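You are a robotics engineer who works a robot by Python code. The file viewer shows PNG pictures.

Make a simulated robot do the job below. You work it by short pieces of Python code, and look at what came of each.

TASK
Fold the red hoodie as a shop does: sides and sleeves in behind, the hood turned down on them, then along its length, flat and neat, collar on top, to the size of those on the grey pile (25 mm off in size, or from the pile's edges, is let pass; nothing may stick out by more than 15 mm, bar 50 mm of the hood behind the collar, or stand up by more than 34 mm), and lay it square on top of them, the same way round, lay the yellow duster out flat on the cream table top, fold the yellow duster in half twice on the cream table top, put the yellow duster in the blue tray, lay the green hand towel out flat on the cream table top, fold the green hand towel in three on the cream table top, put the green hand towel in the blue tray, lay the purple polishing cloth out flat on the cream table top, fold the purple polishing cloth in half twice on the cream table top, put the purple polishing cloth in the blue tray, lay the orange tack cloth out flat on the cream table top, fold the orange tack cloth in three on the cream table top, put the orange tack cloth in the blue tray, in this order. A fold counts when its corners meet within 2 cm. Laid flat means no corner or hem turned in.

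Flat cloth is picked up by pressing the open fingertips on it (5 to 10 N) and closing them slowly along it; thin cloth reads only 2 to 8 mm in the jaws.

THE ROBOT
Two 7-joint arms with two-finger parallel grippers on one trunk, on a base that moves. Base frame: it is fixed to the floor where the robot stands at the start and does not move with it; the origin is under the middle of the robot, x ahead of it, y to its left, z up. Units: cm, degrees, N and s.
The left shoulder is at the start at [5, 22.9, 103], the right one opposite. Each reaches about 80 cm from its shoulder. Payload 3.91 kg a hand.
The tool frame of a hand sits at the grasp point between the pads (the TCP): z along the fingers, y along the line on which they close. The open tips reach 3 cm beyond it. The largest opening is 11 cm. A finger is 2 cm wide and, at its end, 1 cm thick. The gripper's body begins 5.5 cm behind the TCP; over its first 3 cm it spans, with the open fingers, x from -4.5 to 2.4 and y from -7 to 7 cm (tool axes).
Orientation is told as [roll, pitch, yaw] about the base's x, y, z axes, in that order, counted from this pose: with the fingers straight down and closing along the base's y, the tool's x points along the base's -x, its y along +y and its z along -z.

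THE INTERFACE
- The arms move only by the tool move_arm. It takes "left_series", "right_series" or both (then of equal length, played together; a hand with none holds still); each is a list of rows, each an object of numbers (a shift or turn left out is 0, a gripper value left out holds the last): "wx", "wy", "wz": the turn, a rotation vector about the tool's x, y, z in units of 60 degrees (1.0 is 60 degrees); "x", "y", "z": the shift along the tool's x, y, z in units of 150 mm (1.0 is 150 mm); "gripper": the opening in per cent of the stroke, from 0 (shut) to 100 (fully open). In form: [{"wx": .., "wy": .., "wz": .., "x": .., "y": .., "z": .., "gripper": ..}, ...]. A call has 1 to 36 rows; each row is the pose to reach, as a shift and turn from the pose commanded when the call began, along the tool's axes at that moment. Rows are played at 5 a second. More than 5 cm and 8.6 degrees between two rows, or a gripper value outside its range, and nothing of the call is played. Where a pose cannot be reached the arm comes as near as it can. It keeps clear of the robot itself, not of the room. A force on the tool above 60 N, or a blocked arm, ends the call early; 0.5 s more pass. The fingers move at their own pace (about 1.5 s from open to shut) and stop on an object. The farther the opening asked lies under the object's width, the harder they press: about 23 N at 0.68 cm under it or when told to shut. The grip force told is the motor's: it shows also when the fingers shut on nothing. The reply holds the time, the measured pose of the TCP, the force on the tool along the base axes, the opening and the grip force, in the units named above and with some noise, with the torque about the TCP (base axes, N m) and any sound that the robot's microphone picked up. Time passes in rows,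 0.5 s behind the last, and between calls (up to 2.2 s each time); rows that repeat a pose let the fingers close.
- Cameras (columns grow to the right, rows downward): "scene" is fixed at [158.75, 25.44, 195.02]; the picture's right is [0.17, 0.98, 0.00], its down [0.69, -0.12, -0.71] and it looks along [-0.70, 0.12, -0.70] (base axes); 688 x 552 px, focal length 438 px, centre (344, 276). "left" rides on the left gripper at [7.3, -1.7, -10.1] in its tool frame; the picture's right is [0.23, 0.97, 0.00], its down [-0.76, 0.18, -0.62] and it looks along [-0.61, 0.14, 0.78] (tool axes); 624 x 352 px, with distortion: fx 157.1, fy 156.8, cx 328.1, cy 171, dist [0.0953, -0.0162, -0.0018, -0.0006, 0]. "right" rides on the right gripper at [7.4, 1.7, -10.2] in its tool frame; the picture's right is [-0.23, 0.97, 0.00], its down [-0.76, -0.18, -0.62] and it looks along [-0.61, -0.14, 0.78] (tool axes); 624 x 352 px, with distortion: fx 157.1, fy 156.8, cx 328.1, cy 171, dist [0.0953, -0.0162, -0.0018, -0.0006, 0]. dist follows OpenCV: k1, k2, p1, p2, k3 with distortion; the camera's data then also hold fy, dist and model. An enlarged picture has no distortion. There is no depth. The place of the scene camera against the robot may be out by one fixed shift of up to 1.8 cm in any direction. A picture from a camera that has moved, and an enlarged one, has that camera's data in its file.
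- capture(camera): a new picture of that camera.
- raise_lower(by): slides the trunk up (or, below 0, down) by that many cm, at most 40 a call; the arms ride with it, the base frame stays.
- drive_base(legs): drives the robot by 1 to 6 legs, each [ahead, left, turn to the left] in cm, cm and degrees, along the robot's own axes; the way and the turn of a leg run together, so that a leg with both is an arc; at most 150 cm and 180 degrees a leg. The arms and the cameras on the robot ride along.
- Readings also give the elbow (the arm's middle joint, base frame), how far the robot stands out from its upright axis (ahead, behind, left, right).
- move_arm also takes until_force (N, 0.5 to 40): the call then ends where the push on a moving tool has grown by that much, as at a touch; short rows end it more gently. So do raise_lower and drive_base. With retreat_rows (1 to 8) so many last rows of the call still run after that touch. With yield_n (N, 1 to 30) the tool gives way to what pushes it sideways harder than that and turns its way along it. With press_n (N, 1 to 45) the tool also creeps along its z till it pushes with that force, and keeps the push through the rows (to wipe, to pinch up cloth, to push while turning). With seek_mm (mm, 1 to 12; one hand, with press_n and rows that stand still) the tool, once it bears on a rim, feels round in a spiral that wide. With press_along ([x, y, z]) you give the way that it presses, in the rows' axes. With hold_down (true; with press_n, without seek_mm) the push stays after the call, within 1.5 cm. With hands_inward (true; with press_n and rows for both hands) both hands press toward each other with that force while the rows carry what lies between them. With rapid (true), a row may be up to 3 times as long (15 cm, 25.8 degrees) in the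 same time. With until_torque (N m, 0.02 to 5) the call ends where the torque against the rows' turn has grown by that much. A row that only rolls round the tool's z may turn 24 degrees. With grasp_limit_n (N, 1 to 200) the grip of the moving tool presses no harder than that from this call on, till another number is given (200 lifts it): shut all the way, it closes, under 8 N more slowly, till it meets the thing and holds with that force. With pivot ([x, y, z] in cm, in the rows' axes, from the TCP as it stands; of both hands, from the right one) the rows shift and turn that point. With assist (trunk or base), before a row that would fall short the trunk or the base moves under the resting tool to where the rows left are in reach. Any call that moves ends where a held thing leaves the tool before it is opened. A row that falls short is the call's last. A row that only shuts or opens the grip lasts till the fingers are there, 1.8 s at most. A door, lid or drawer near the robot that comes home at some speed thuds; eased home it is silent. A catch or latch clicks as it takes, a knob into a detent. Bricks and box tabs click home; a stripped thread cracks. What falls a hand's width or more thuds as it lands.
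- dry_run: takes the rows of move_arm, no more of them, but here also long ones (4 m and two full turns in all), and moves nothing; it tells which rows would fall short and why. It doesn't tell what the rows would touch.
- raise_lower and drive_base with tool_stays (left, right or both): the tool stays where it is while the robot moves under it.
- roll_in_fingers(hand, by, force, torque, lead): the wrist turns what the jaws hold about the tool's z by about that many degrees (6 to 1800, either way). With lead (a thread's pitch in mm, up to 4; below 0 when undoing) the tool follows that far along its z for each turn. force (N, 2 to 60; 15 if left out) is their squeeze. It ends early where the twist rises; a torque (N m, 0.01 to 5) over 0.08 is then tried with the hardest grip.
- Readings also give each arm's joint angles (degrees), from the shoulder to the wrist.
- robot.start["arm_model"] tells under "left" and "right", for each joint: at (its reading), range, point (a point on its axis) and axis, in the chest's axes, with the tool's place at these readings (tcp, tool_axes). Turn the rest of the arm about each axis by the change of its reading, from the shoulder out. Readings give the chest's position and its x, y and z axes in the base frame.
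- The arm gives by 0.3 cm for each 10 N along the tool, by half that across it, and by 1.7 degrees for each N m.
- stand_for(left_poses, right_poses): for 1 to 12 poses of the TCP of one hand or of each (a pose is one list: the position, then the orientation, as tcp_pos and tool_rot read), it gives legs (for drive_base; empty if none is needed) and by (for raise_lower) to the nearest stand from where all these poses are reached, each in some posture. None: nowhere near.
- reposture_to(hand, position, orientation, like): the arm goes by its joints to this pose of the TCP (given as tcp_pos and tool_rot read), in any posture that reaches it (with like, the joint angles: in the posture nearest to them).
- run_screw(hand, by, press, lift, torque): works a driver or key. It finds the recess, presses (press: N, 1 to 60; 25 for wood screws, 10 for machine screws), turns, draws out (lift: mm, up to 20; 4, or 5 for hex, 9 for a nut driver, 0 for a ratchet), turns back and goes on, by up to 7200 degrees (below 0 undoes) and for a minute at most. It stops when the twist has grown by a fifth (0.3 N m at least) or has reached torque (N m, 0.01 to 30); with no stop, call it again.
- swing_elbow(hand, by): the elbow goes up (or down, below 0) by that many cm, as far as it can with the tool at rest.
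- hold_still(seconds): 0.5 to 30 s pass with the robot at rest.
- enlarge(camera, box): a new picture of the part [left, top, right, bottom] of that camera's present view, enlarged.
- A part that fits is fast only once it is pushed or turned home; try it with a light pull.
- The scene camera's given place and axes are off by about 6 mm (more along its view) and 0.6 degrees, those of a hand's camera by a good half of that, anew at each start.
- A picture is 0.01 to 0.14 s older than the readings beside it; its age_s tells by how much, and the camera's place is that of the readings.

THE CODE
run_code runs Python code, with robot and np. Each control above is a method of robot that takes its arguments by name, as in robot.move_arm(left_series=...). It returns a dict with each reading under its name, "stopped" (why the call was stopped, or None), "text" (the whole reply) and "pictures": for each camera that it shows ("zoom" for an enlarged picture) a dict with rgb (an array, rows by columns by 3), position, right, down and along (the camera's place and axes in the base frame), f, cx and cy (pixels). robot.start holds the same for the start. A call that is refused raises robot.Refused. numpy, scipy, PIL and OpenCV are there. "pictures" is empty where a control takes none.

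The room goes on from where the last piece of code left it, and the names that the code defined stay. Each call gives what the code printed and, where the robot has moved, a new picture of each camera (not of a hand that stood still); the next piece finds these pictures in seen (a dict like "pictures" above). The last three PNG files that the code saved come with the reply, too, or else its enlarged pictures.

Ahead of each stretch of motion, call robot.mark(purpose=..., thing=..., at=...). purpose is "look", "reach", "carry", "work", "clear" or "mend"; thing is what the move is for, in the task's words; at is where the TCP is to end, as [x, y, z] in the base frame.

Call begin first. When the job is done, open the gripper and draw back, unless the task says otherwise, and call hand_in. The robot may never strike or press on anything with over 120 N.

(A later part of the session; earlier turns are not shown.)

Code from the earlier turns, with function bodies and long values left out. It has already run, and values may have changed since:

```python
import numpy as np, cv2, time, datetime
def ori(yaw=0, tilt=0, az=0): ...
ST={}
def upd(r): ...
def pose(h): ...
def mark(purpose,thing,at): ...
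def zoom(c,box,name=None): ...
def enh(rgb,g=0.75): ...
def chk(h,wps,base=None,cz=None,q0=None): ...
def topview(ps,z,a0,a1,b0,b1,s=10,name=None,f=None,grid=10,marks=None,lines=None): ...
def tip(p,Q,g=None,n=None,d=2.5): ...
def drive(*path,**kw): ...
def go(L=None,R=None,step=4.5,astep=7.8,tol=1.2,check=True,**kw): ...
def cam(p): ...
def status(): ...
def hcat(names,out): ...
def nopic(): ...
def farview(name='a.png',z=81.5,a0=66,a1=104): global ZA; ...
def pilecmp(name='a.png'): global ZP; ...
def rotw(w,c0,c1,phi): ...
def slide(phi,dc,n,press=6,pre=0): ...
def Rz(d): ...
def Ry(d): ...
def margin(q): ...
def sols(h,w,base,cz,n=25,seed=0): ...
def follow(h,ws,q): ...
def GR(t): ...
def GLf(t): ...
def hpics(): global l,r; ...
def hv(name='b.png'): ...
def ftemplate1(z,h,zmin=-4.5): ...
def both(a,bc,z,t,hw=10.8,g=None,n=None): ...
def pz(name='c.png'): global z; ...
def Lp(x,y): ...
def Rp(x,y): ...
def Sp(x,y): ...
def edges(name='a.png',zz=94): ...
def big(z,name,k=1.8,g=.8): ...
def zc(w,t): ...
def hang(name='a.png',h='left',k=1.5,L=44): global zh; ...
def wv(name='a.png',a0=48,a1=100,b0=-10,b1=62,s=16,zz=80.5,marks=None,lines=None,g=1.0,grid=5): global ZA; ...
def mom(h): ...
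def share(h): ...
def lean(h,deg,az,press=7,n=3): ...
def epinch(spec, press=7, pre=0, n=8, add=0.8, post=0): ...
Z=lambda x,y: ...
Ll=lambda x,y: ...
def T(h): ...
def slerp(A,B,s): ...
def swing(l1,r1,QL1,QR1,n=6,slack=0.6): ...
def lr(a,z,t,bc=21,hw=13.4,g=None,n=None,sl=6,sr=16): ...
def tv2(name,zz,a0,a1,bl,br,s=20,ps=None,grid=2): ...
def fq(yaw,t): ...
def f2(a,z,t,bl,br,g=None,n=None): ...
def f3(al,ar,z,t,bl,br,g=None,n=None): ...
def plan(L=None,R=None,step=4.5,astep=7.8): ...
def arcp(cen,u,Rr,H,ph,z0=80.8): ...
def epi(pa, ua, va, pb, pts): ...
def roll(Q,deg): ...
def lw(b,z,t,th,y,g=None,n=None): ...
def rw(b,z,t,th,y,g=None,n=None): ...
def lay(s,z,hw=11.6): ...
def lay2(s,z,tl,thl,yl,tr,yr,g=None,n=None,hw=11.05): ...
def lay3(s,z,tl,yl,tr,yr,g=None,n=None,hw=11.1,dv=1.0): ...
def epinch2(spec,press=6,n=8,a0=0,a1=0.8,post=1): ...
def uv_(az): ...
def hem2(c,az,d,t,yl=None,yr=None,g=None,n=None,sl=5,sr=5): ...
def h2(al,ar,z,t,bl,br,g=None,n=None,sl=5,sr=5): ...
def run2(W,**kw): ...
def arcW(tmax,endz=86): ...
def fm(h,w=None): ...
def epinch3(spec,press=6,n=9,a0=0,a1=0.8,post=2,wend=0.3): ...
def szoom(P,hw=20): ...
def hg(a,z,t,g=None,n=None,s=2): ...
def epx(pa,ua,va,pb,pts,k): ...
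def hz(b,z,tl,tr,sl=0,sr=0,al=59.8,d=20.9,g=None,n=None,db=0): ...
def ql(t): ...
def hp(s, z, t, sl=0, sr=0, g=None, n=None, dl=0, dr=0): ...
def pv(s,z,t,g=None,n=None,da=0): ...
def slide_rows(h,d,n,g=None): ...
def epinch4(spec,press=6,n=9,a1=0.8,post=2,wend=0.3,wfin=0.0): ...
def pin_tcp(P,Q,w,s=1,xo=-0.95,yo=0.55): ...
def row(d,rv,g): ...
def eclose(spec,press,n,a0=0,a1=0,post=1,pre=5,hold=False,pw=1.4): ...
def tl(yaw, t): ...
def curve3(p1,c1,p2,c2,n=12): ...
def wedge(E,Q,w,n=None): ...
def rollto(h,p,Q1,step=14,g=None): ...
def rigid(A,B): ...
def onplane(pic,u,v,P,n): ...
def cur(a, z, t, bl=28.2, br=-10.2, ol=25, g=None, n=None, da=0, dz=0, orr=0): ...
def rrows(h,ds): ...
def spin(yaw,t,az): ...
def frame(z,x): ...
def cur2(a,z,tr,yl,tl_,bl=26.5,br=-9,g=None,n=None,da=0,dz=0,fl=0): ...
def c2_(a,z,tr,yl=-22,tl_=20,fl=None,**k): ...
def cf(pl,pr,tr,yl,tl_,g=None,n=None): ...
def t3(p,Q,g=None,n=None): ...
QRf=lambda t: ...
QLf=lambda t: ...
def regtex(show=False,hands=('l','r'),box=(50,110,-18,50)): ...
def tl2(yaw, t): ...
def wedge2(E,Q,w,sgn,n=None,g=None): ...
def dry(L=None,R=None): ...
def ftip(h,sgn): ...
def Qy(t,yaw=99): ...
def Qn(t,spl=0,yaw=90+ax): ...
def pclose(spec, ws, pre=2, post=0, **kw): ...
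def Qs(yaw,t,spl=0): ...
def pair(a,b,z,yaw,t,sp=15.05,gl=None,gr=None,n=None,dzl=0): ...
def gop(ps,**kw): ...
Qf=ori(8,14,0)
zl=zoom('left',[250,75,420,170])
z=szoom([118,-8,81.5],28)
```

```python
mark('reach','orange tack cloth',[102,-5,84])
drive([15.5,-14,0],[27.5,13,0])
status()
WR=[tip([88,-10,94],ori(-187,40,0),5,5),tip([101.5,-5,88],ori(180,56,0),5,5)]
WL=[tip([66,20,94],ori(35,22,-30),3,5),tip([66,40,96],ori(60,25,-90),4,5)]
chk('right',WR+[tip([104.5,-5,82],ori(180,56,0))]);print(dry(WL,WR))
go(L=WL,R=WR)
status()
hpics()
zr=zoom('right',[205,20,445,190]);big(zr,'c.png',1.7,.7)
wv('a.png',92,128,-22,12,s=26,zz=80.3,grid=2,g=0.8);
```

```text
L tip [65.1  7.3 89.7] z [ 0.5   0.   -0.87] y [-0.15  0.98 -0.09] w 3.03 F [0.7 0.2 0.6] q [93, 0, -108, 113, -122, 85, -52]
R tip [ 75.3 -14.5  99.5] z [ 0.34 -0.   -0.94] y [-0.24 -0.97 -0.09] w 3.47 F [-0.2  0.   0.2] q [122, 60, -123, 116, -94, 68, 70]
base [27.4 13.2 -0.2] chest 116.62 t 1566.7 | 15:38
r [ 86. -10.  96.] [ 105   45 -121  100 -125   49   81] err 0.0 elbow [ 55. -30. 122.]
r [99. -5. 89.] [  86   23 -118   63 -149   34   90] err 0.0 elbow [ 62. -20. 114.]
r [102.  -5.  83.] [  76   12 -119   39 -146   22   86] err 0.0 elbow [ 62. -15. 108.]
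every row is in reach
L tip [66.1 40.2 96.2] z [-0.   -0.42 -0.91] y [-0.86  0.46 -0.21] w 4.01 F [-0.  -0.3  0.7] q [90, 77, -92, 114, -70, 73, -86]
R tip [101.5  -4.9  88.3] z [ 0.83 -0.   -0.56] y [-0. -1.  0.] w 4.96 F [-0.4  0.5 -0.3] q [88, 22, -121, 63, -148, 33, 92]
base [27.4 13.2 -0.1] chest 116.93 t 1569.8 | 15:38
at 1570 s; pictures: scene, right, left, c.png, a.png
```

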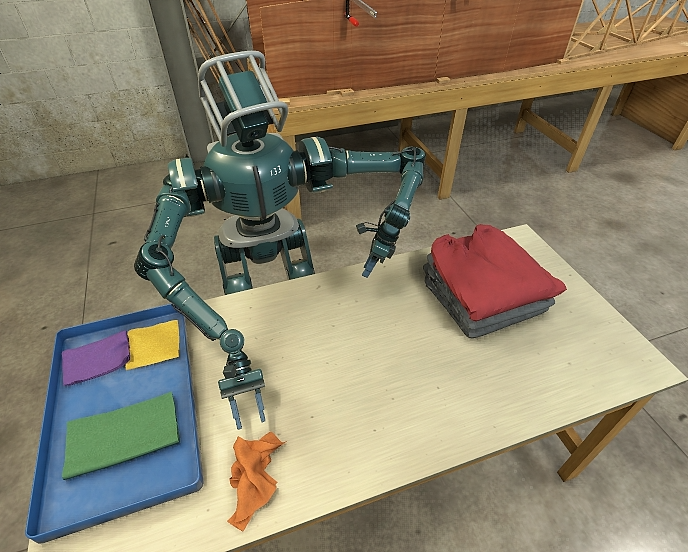

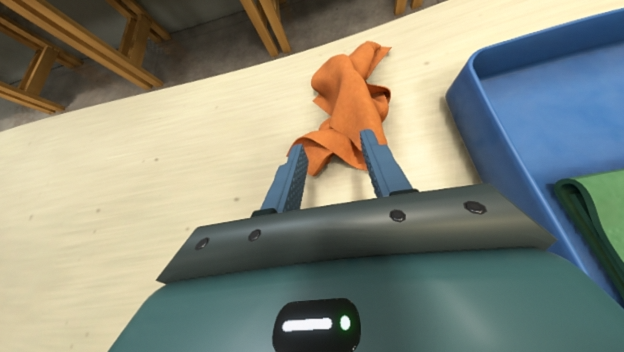

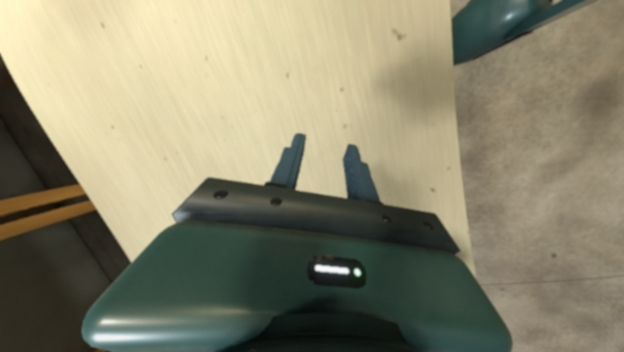

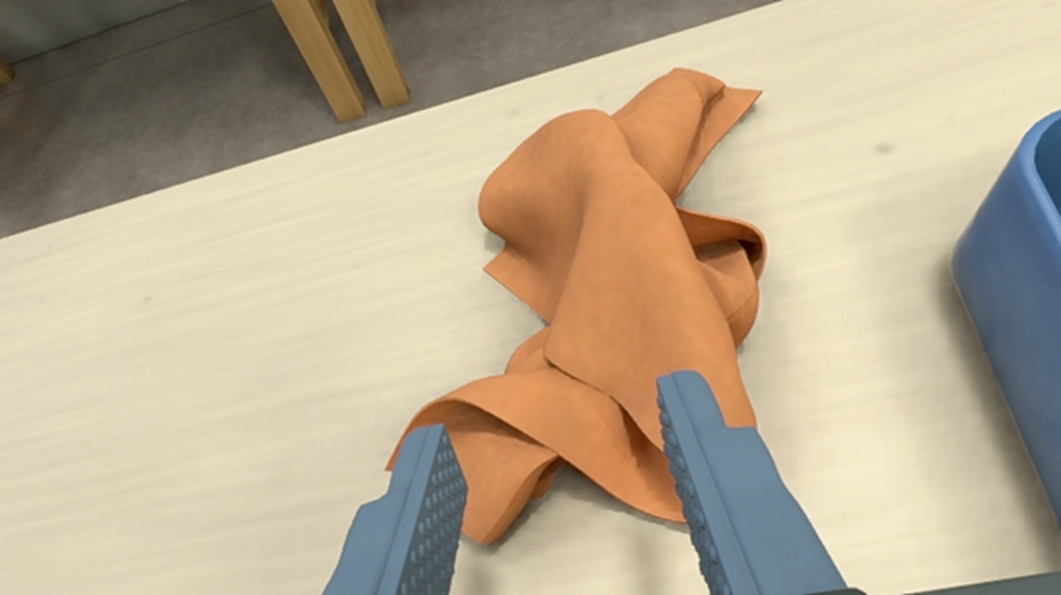

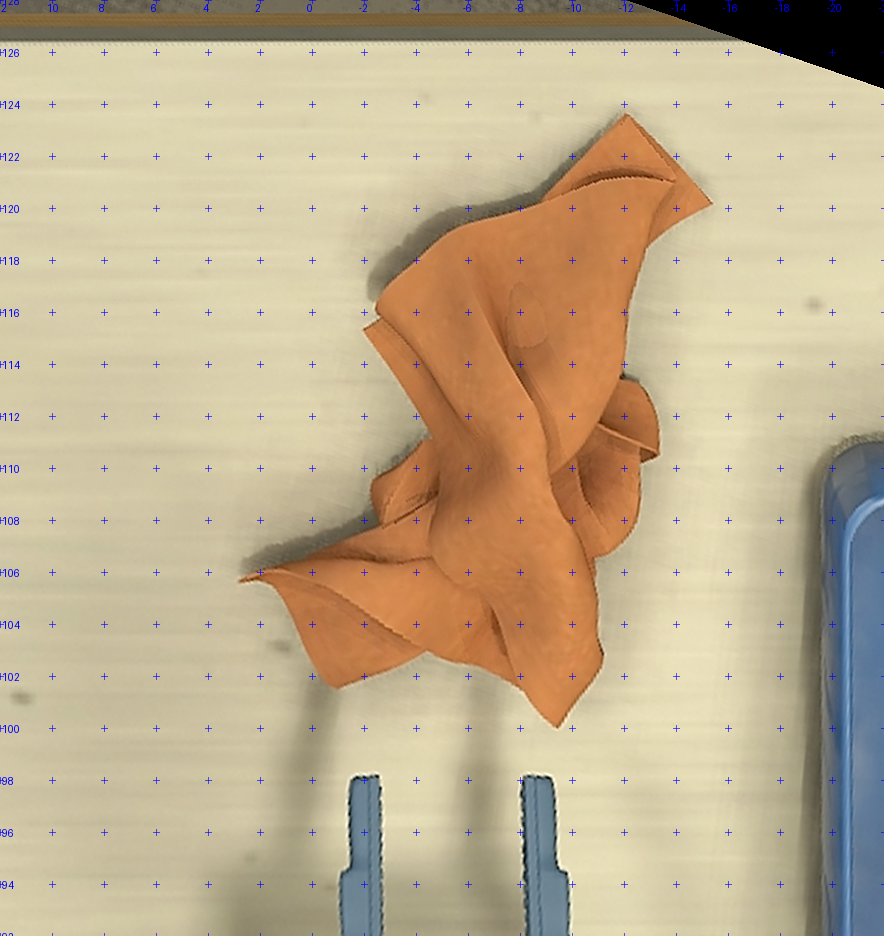

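```python
mark('work','orange tack cloth',[70,9,83])
Qd=ori(180,56,0)
go(R=[tip([104.3,-5.7,85.2],Qd,4.5,2)])
r_=go(R=[tip([104.6,-5.7,81.0],Qd,4.5,5)],until_force=3);print(r_['stopped']);status()
zr=zoom('right',[245,50,425,190]);big(zr,'c.png',1.5,.7)
```

```text
STOPPED: stopped in row 5 (right hand): the force on the tool changed by as much as was asked; the commanded pose now lies on the row's line, as far along as the tool got
stopped in row 5 (right hand): the force on the tool changed by as much as was asked; the commanded pose now lies on the row's line, as far along as the tool got
L tip [66.1 40.2 96.1] z [-0.   -0.42 -0.91] y [-0.86  0.46 -0.21] w 4.01 F [ 0.3  0.3 -0.2] q [90, 77, -93, 114, -70, 73, -86]
R tip [104.6  -5.7  81.5] z [ 0.83  0.01 -0.55] y [ 0.01 -1.   -0.01] w 4.47 F [-0.6  0.2  1.3] q [75, 12, -120, 36, -146, 19, 87]
base [27.4 13.2 -0.1] chest 116.93 t 1573.4 | 15:39
at 1573 s; pictures: scene, right, c.png
```

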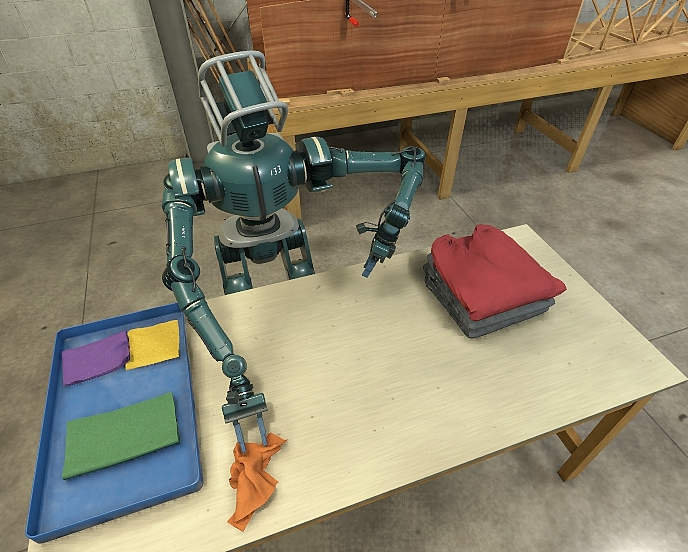

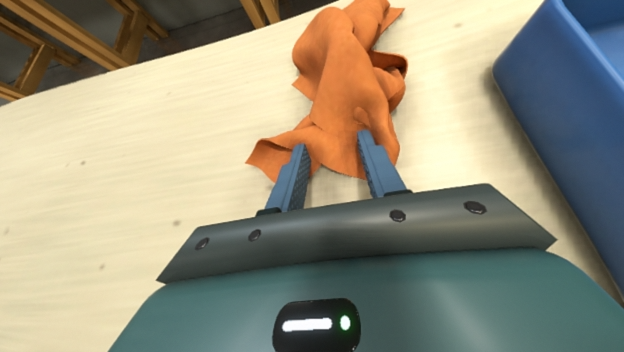

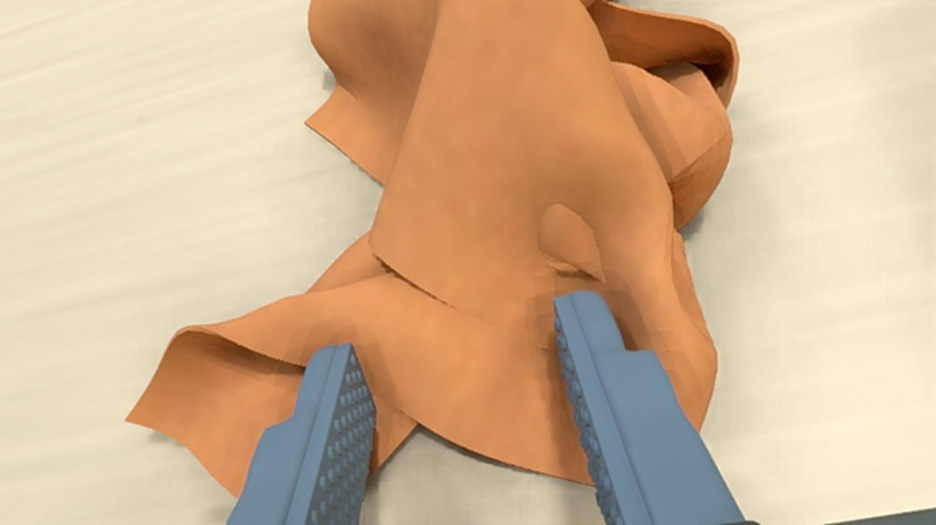

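```python
p,Q=pose('right')
d=np.array([-32,14,0.]);n=16
s=0.5-0.5*np.cos(np.pi*np.arange(1,n+1)/n)
rows=rrows('right',[[0,0,0]]*2+[d*k for k in s])
r_=upd(robot.move_arm(right_series=rows,press_n=3,press_along=[float(v) for v in Q.T@np.array([0,0,-1.])]));print(r_['stopped']);status()
p,Q=pose('right')
mark('clear','orange tack cloth',[66,2,92])
go(R=[(p+[-0.5,0,3],Q,None,2),tip([66,2,93],ori(180,30,0),4,4)])
status()
wv('a.png',66,102,-10,26,s=26,zz=80.6,grid=2,g=0.8)
hpics();zr=zoom('right',[145,0,405,170]);big(zr,'c.png',1.7,.7)
```

```text
None
L tip [66.1 40.2 96.2] z [-0.   -0.42 -0.91] y [-0.86  0.46 -0.21] w 4.01 F [ 0.6  0.2 -0.2] q [90, 77, -93, 114, -70, 73, -86]
R tip [72.6  8.3 81.5] z [ 0.83  0.01 -0.56] y [ 0. -1. -0.] w 4.42 F [ 0.4 -0.4  2.9] q [86, 8, -136, 113, -165, 86, 137]
base [27.4 13.2 -0.1] chest 116.93 t 1577.4 | 15:39
L tip [66.1 40.2 96.2] z [-0.   -0.42 -0.91] y [-0.86  0.46 -0.21] w 4.01 F [0.3 0.7 0.2] q [90, 77, -92, 115, -70, 73, -86]
R tip [66.   2.  92.9] z [ 0.5   0.01 -0.87] y [ 0. -1. -0.] w 3.98 F [ 0.1 -0.  -0.9] q [114, 30, -126, 137, -124, 68, 116]
base [27.4 13.2 -0.1] chest 116.86 t 1579.2 | 15:39
at 1579 s; pictures: scene, right, a.png, c.png
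```

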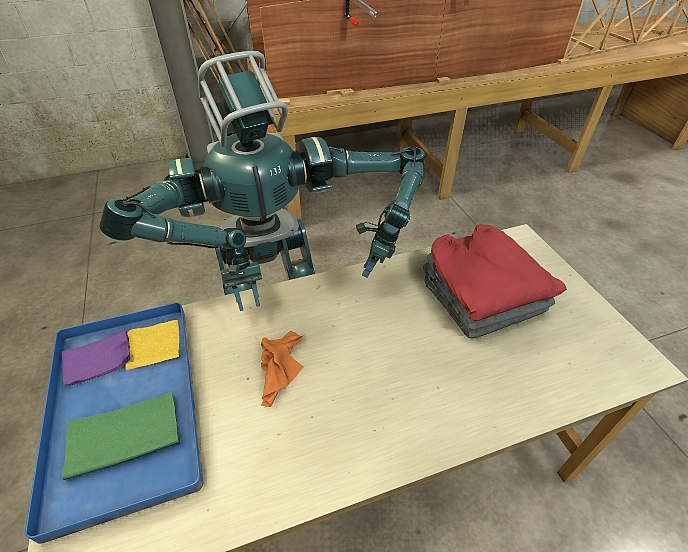

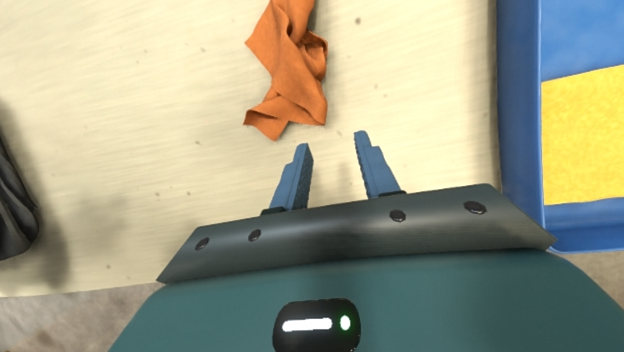

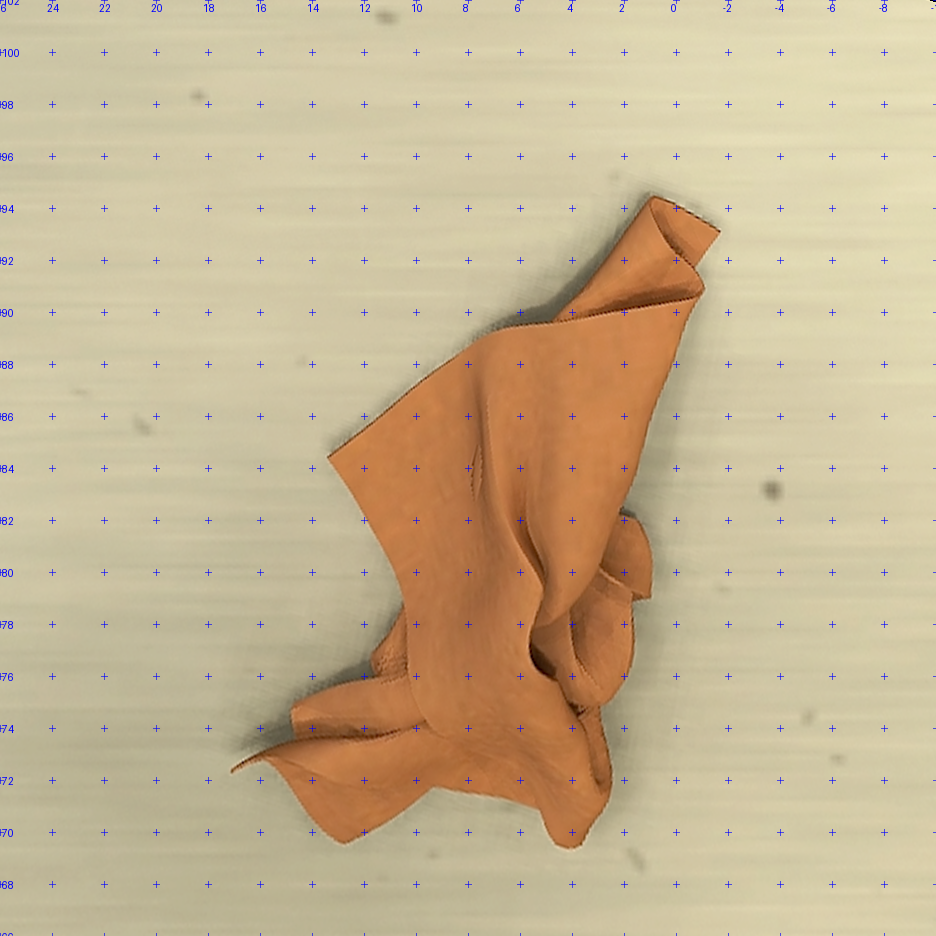

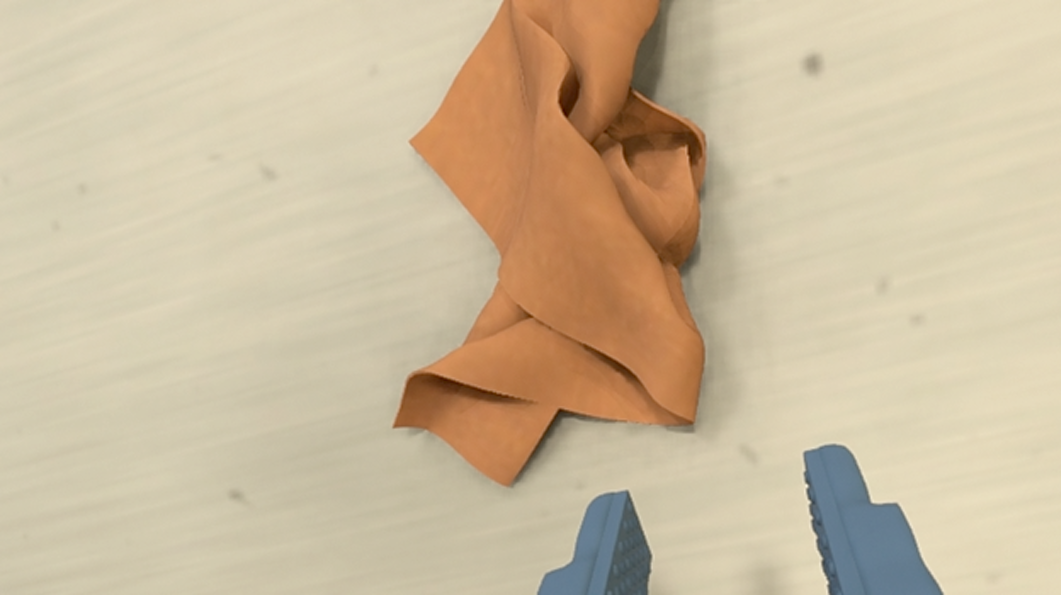

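```python
dA=np.array([0.62,-0.785,0]);nA=np.array([0.785,0.62,0])
HA=np.array([84.1,13.0,80.1])+1.6*dA
QA=Qs(38,2.0)
PA=HA-0.4*nA
mark('reach','orange tack cloth',list(PA+[0,0,3]))
WL=[t3([77,24,92],ori(100,8,-100),4,5),t3(PA+[0,0,4.0],QA,4,5)]
WR=[t3([70,-8,95],ori(-135,15,30),4,10)]
chk('left',WL+[t3(PA,QA)]);print(dry(WL,WR))
go(L=WL,R=WR);status()
zl=zoom('left',[215,30,435,190]);big(zl,'c.png',1.5,.7)
topview([zl],80.3,78,92,5,19,s=50,name='b.png',grid=1)
wv('a.png',76,96,-2,22,s=36,zz=80.3,grid=2,g=0.8);print(ftip('left',1),ftip('left',-1))
```

```text
l [77. 24. 95.] [  93   32 -100   90  -82   76  -24] err 0.0 elbow [ 60.  51. 118.]
l [85. 12. 87.] [  83   -6 -103   38  -83   77   -8] err 0.0 elbow [ 63.  31. 113.]
l [85. 12. 83.] [  78   -9 -104   31  -84   74  -12] err 0.0 elbow [ 62.  29. 110.]
every row is in reach
L tip [84.7 11.4 84.7] z [-0.03 -0.03 -1.  ] y [-0.79 -0.62  0.04] w 4.01 F [ 0.3 -0.2 -0.2] q [82, -7, -101, 36, -84, 78, -9]
R tip [70.  -8.2 95.6] z [ 0.23  0.13 -0.97] y [ 0.7  -0.71  0.07] w 3.98 F [ 1.   0.5 -0.1] q [119, 57, -125, 123, -91, 61, 19]
base [27.4 13.2 -0.1] chest 116.97 t 1582.0 | 15:40
[83.13377357 10.11440744 84.26918326] [86.2867958  12.58723069 84.11524838]
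at 1582 s; pictures: scene, right, left, c.png, b.png, a.png
```

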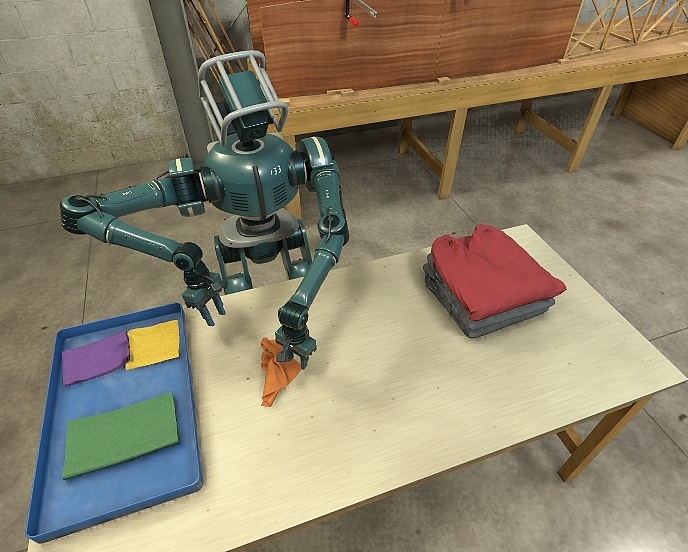

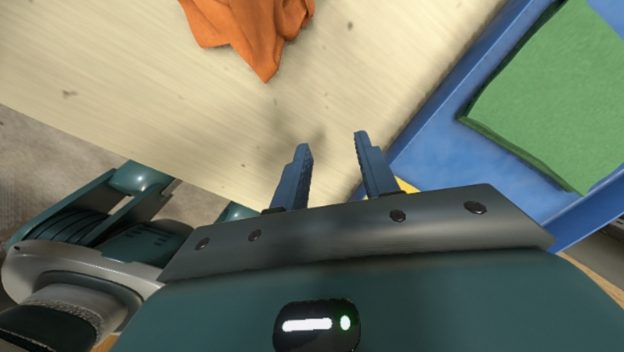

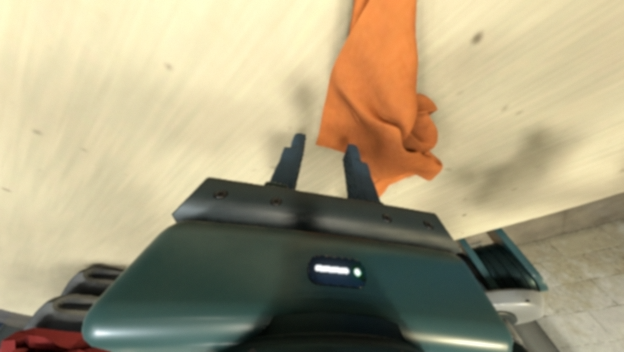

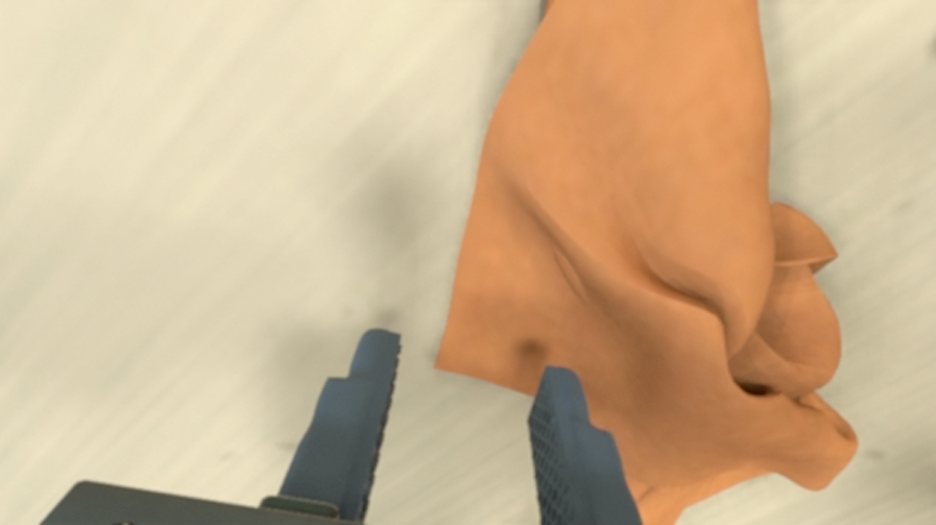

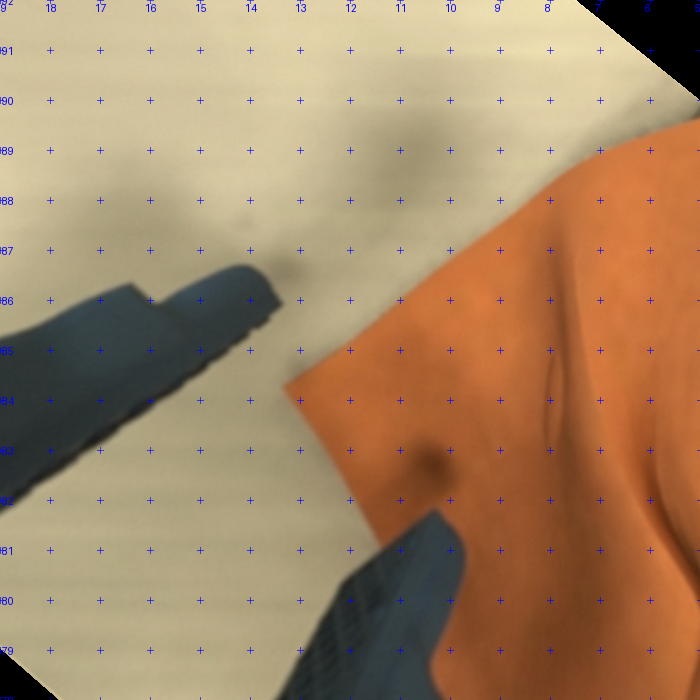

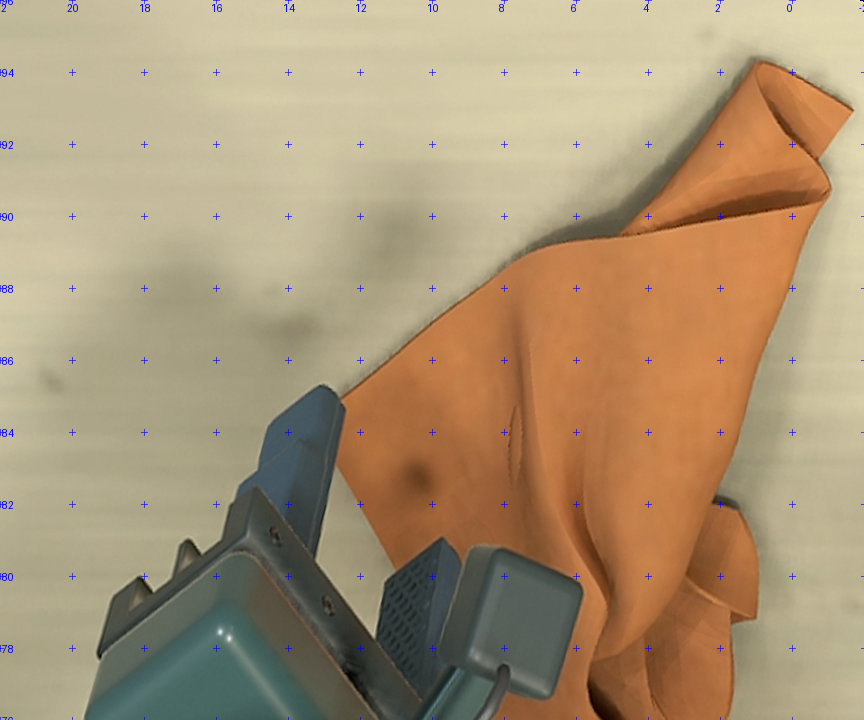

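```python
PA2=PA+0.35*nA-0.2*dA
go(L=[t3(PA2+[0,0,1.5],QA,4,2),t3(PA2+[0,0,0.15],QA,4,2)])
r_=upd(robot.move_arm(left_series=[{}]*3,press_n=7));status();print(ST['left_moment'],T('left'))
r_=eclose({'left':(4.0,0.0,-nA)},7,11,a0=0,a1=1.5,pre=2,post=2);print(r_['stopped']);status()
zl=zoom('left',[265,90,395,185]);big(zl,'c.png',1.5,.7)
z=szoom([84,11,81],10); big(z,'b.png',1.2,.7)
```

```text
L tip [85.  11.9 80.6] z [-0.03 -0.02 -1.  ] y [-0.79 -0.61  0.03] w 4.01 F [1.5 1.  7.6] q [78, -9, -102, 29, -85, 75, -13]
R tip [69.9 -8.1 95.7] z [ 0.23  0.13 -0.97] y [ 0.7  -0.71  0.07] w 3.98 F [0.2 0.4 0. ] q [119, 57, -125, 123, -91, 61, 19]
base [27.4 13.2 -0.1] chest 116.98 t 1584.0 | 15:40
[-0.08, 0.05, 0.02] [84.99610924 11.86425459 80.56111557]
None
L tip [83.6 10.8 80.7] z [-0.04 -0.03 -1.  ] y [-0.79 -0.61  0.05] w 0.22 F [1.2 0.  6.8] q [78, -8, -102, 34, -85, 75, -10]
R tip [69.9 -8.2 95.6] z [ 0.23  0.13 -0.97] y [ 0.7  -0.71  0.07] w 3.98 F [ 0.4 -0.2 -0.8] q [119, 57, -125, 123, -91, 61, 19]
base [27.4 13.2 -0.1] chest 116.97 t 1587.2 | 15:41
at 1587 s; pictures: scene, left, c.png, b.png
```

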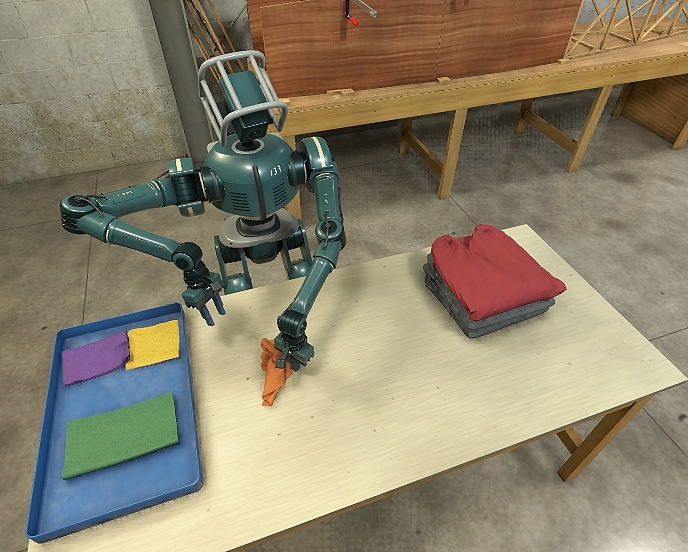

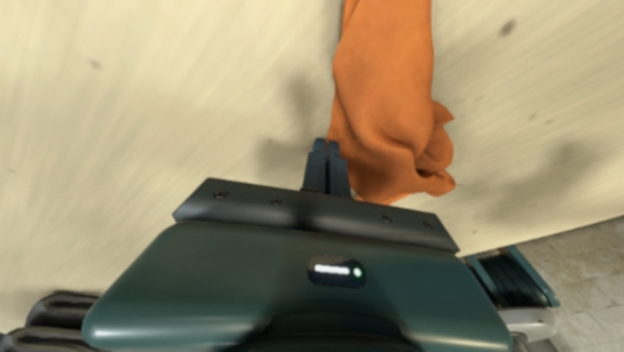

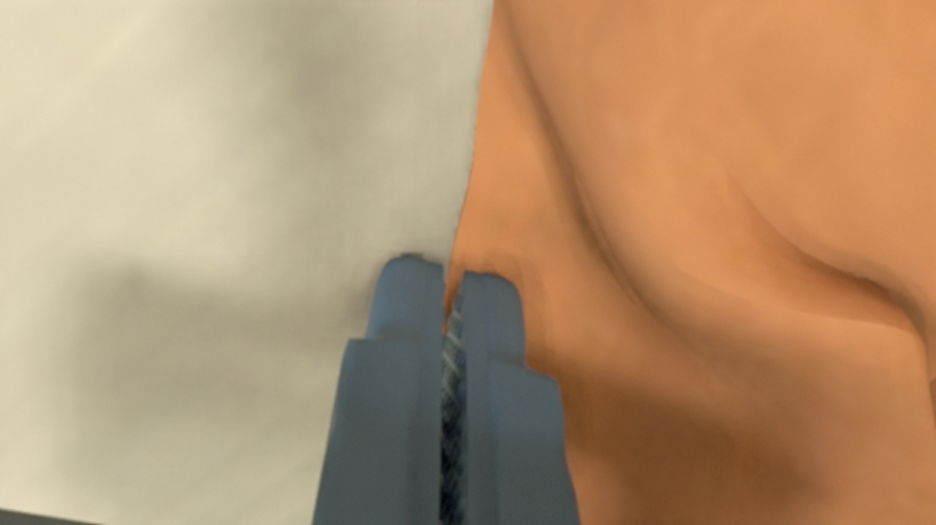

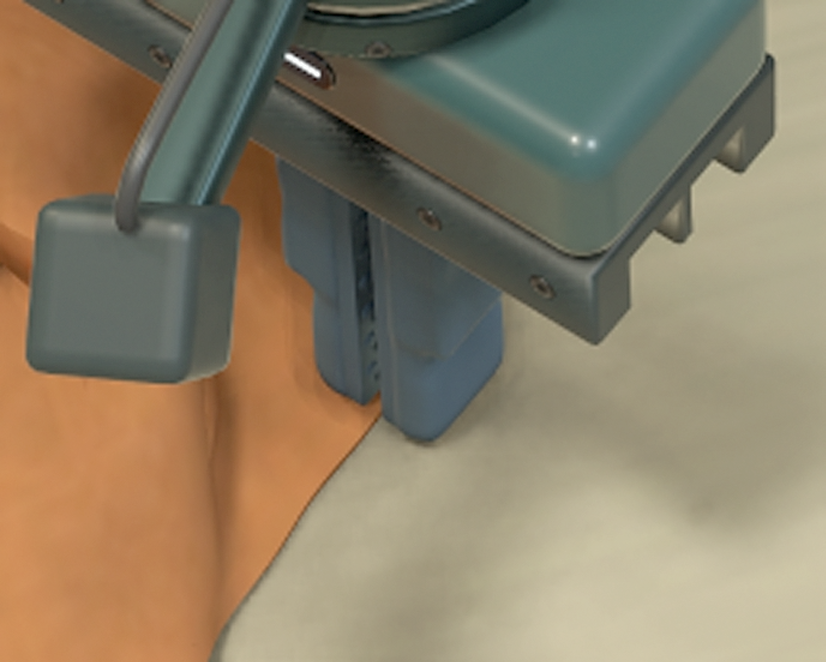

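```python
p,Q=pose('left')
go(L=[(p+[0,0,3.0],Q,None,3)]);status()
zl=zoom('left',[245,60,415,185]);big(zl,'c.png',1.5,.7)
topview([zl],80.3,76,90,4,18,s=50,name='b.png',grid=1)
z=szoom([84,10,81],13); big(z,'a.png',1.2,.7)
```

```text
L tip [83.6 10.8 83.3] z [-0.04 -0.03 -1.  ] y [-0.79 -0.62  0.05] w 0.2 F [ 0.9 -0.1 -0.2] q [81, -6, -102, 39, -84, 77, -7]
R tip [69.9 -8.2 95.6] z [ 0.23  0.13 -0.97] y [ 0.7  -0.71  0.07] w 3.98 F [ 1.   1.  -0.3] q [119, 57, -125, 123, -91, 61, 19]
base [27.4 13.2 -0.1] chest 116.96 t 1588.3 | 15:41
at 1588 s; pictures: scene, left, c.png, b.png, a.png
```

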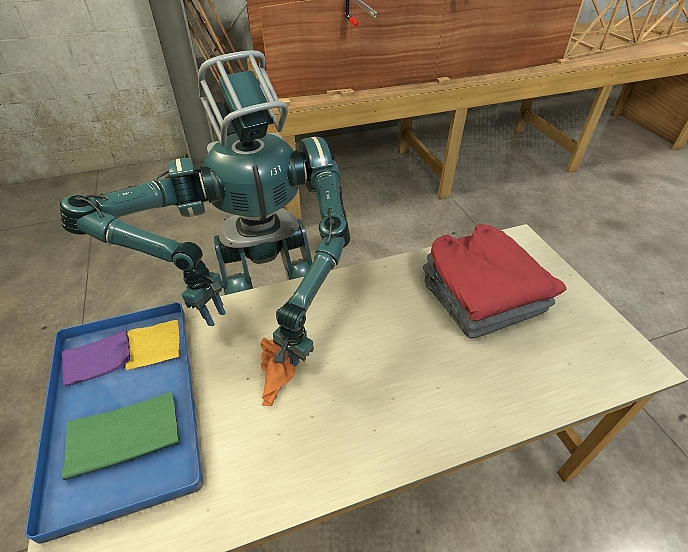

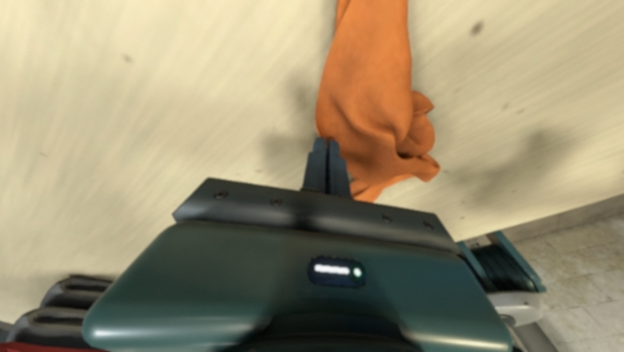

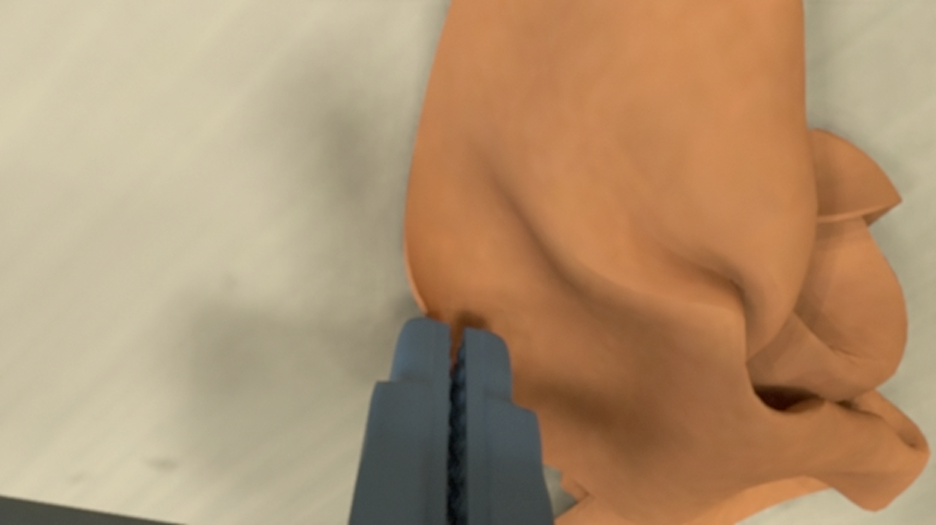

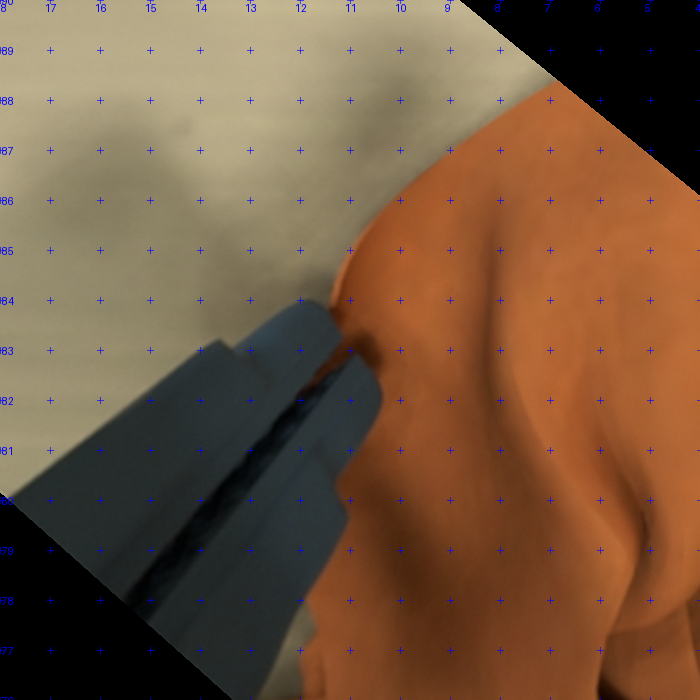

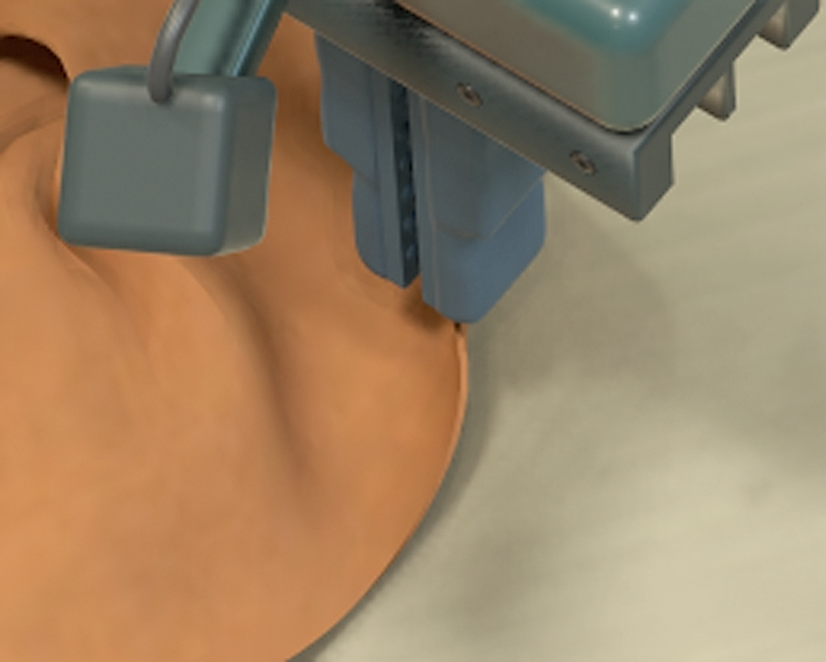

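```python
mark('work','orange tack cloth',[74,28,98])
go(L=[t3([82,13,87],Qs(30,2),None,2),t3([78,21,93],Qs(15,0,8),None,3),t3([73,28,96],Qs(0,0,15),None,3)]);status()
wv('a.png',56,98,-8,36,s=22,zz=80.5,grid=2,g=0.8)
hpics();zl=zoom('left',[175,0,475,190]);big(zl,'c.png',1.5,.7)
zr=zoom('right',[125,0,425,170]);big(zr,'b.png',1.5,.7)
```

```text
L tip [73.1 28.3 96.5] z [ 0.   -0.26 -0.97] y [-1.  0. -0.] w 0.2 F [ 0.   0.2 -0.4] q [93, 48, -93, 104, -80, 76, -36]
R tip [69.9 -8.2 95.6] z [ 0.23  0.13 -0.97] y [ 0.7  -0.71  0.07] w 3.98 F [ 0.3  0.3 -0.4] q [119, 57, -125, 123, -91, 61, 19]
base [27.4 13.2 -0.2] chest 116.97 t 1590.5 | 15:41
at 1591 s; pictures: scene, left, a.png, c.png, b.png
```

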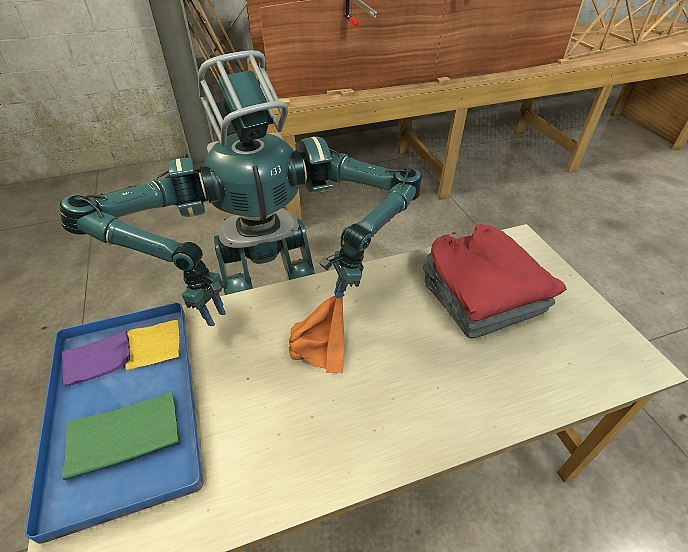

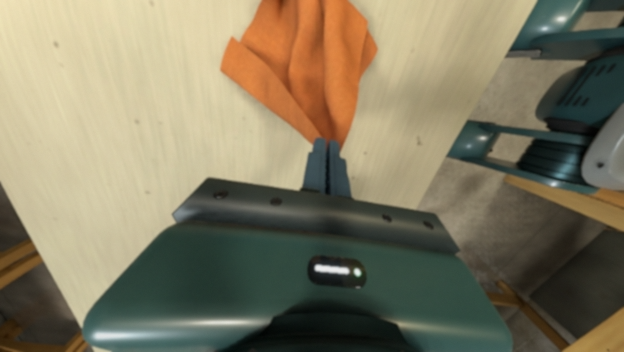

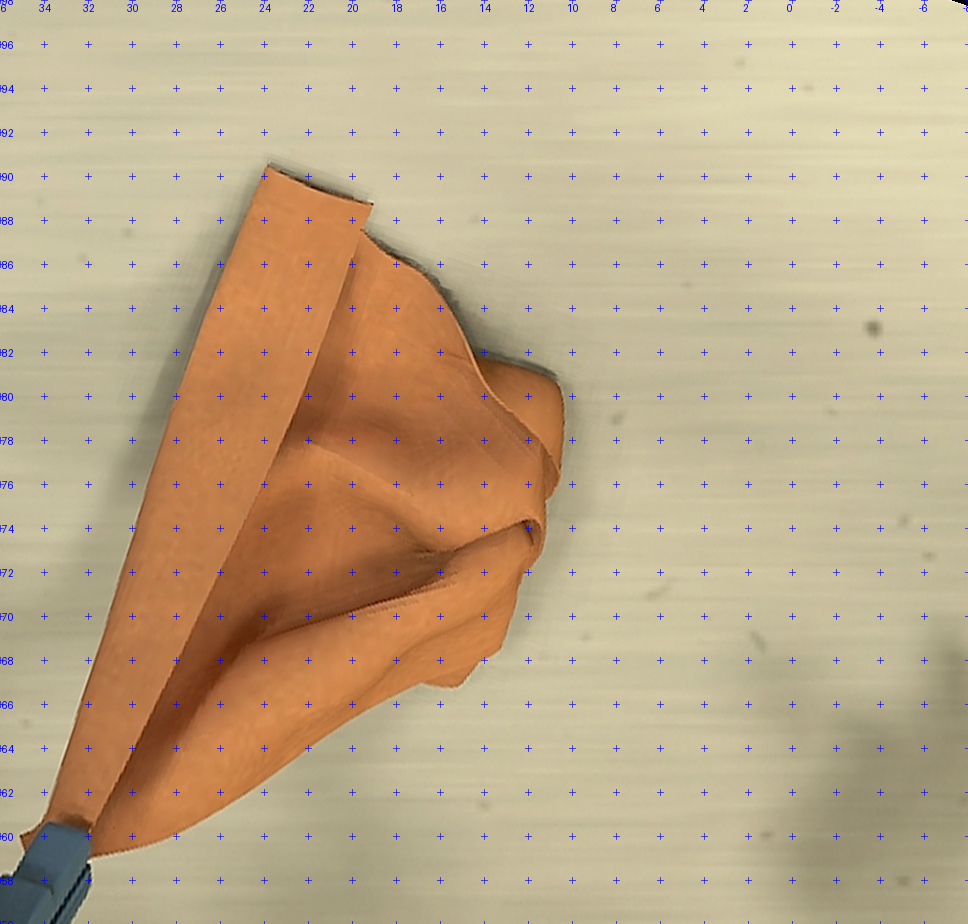

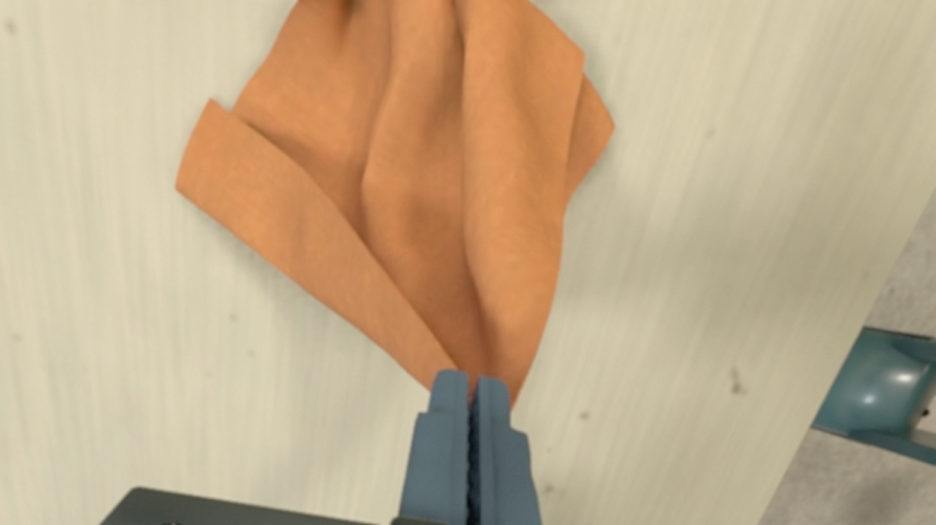

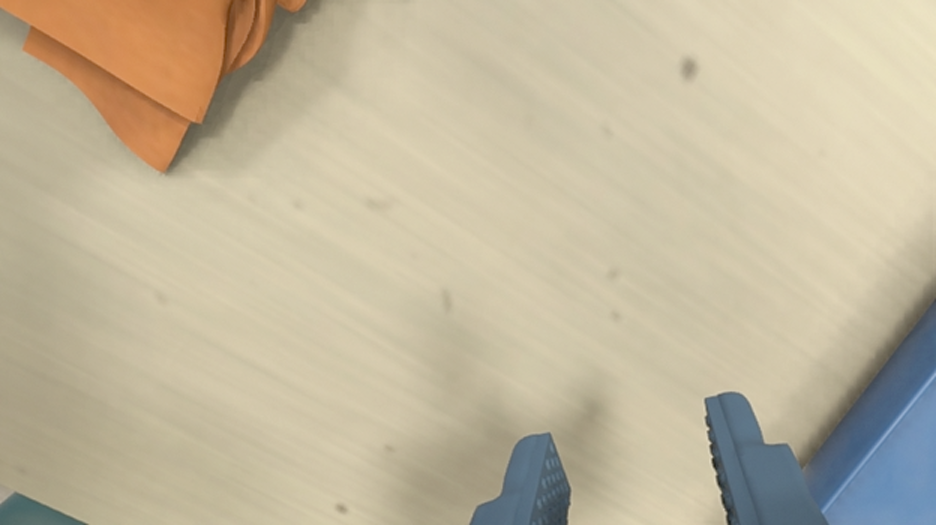

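```python
z=szoom([88,21,81],11); big(z,'a.png',1.4,.7)
z2=szoom([74,28,95],12); big(z2,'b.png',1.4,.7)
zl=zoom('left',[205,20,285,90]);big(zl,'c.png',1.5,.7)
```

```text
at 1591 s; pictures: a.png, b.png, c.png
```

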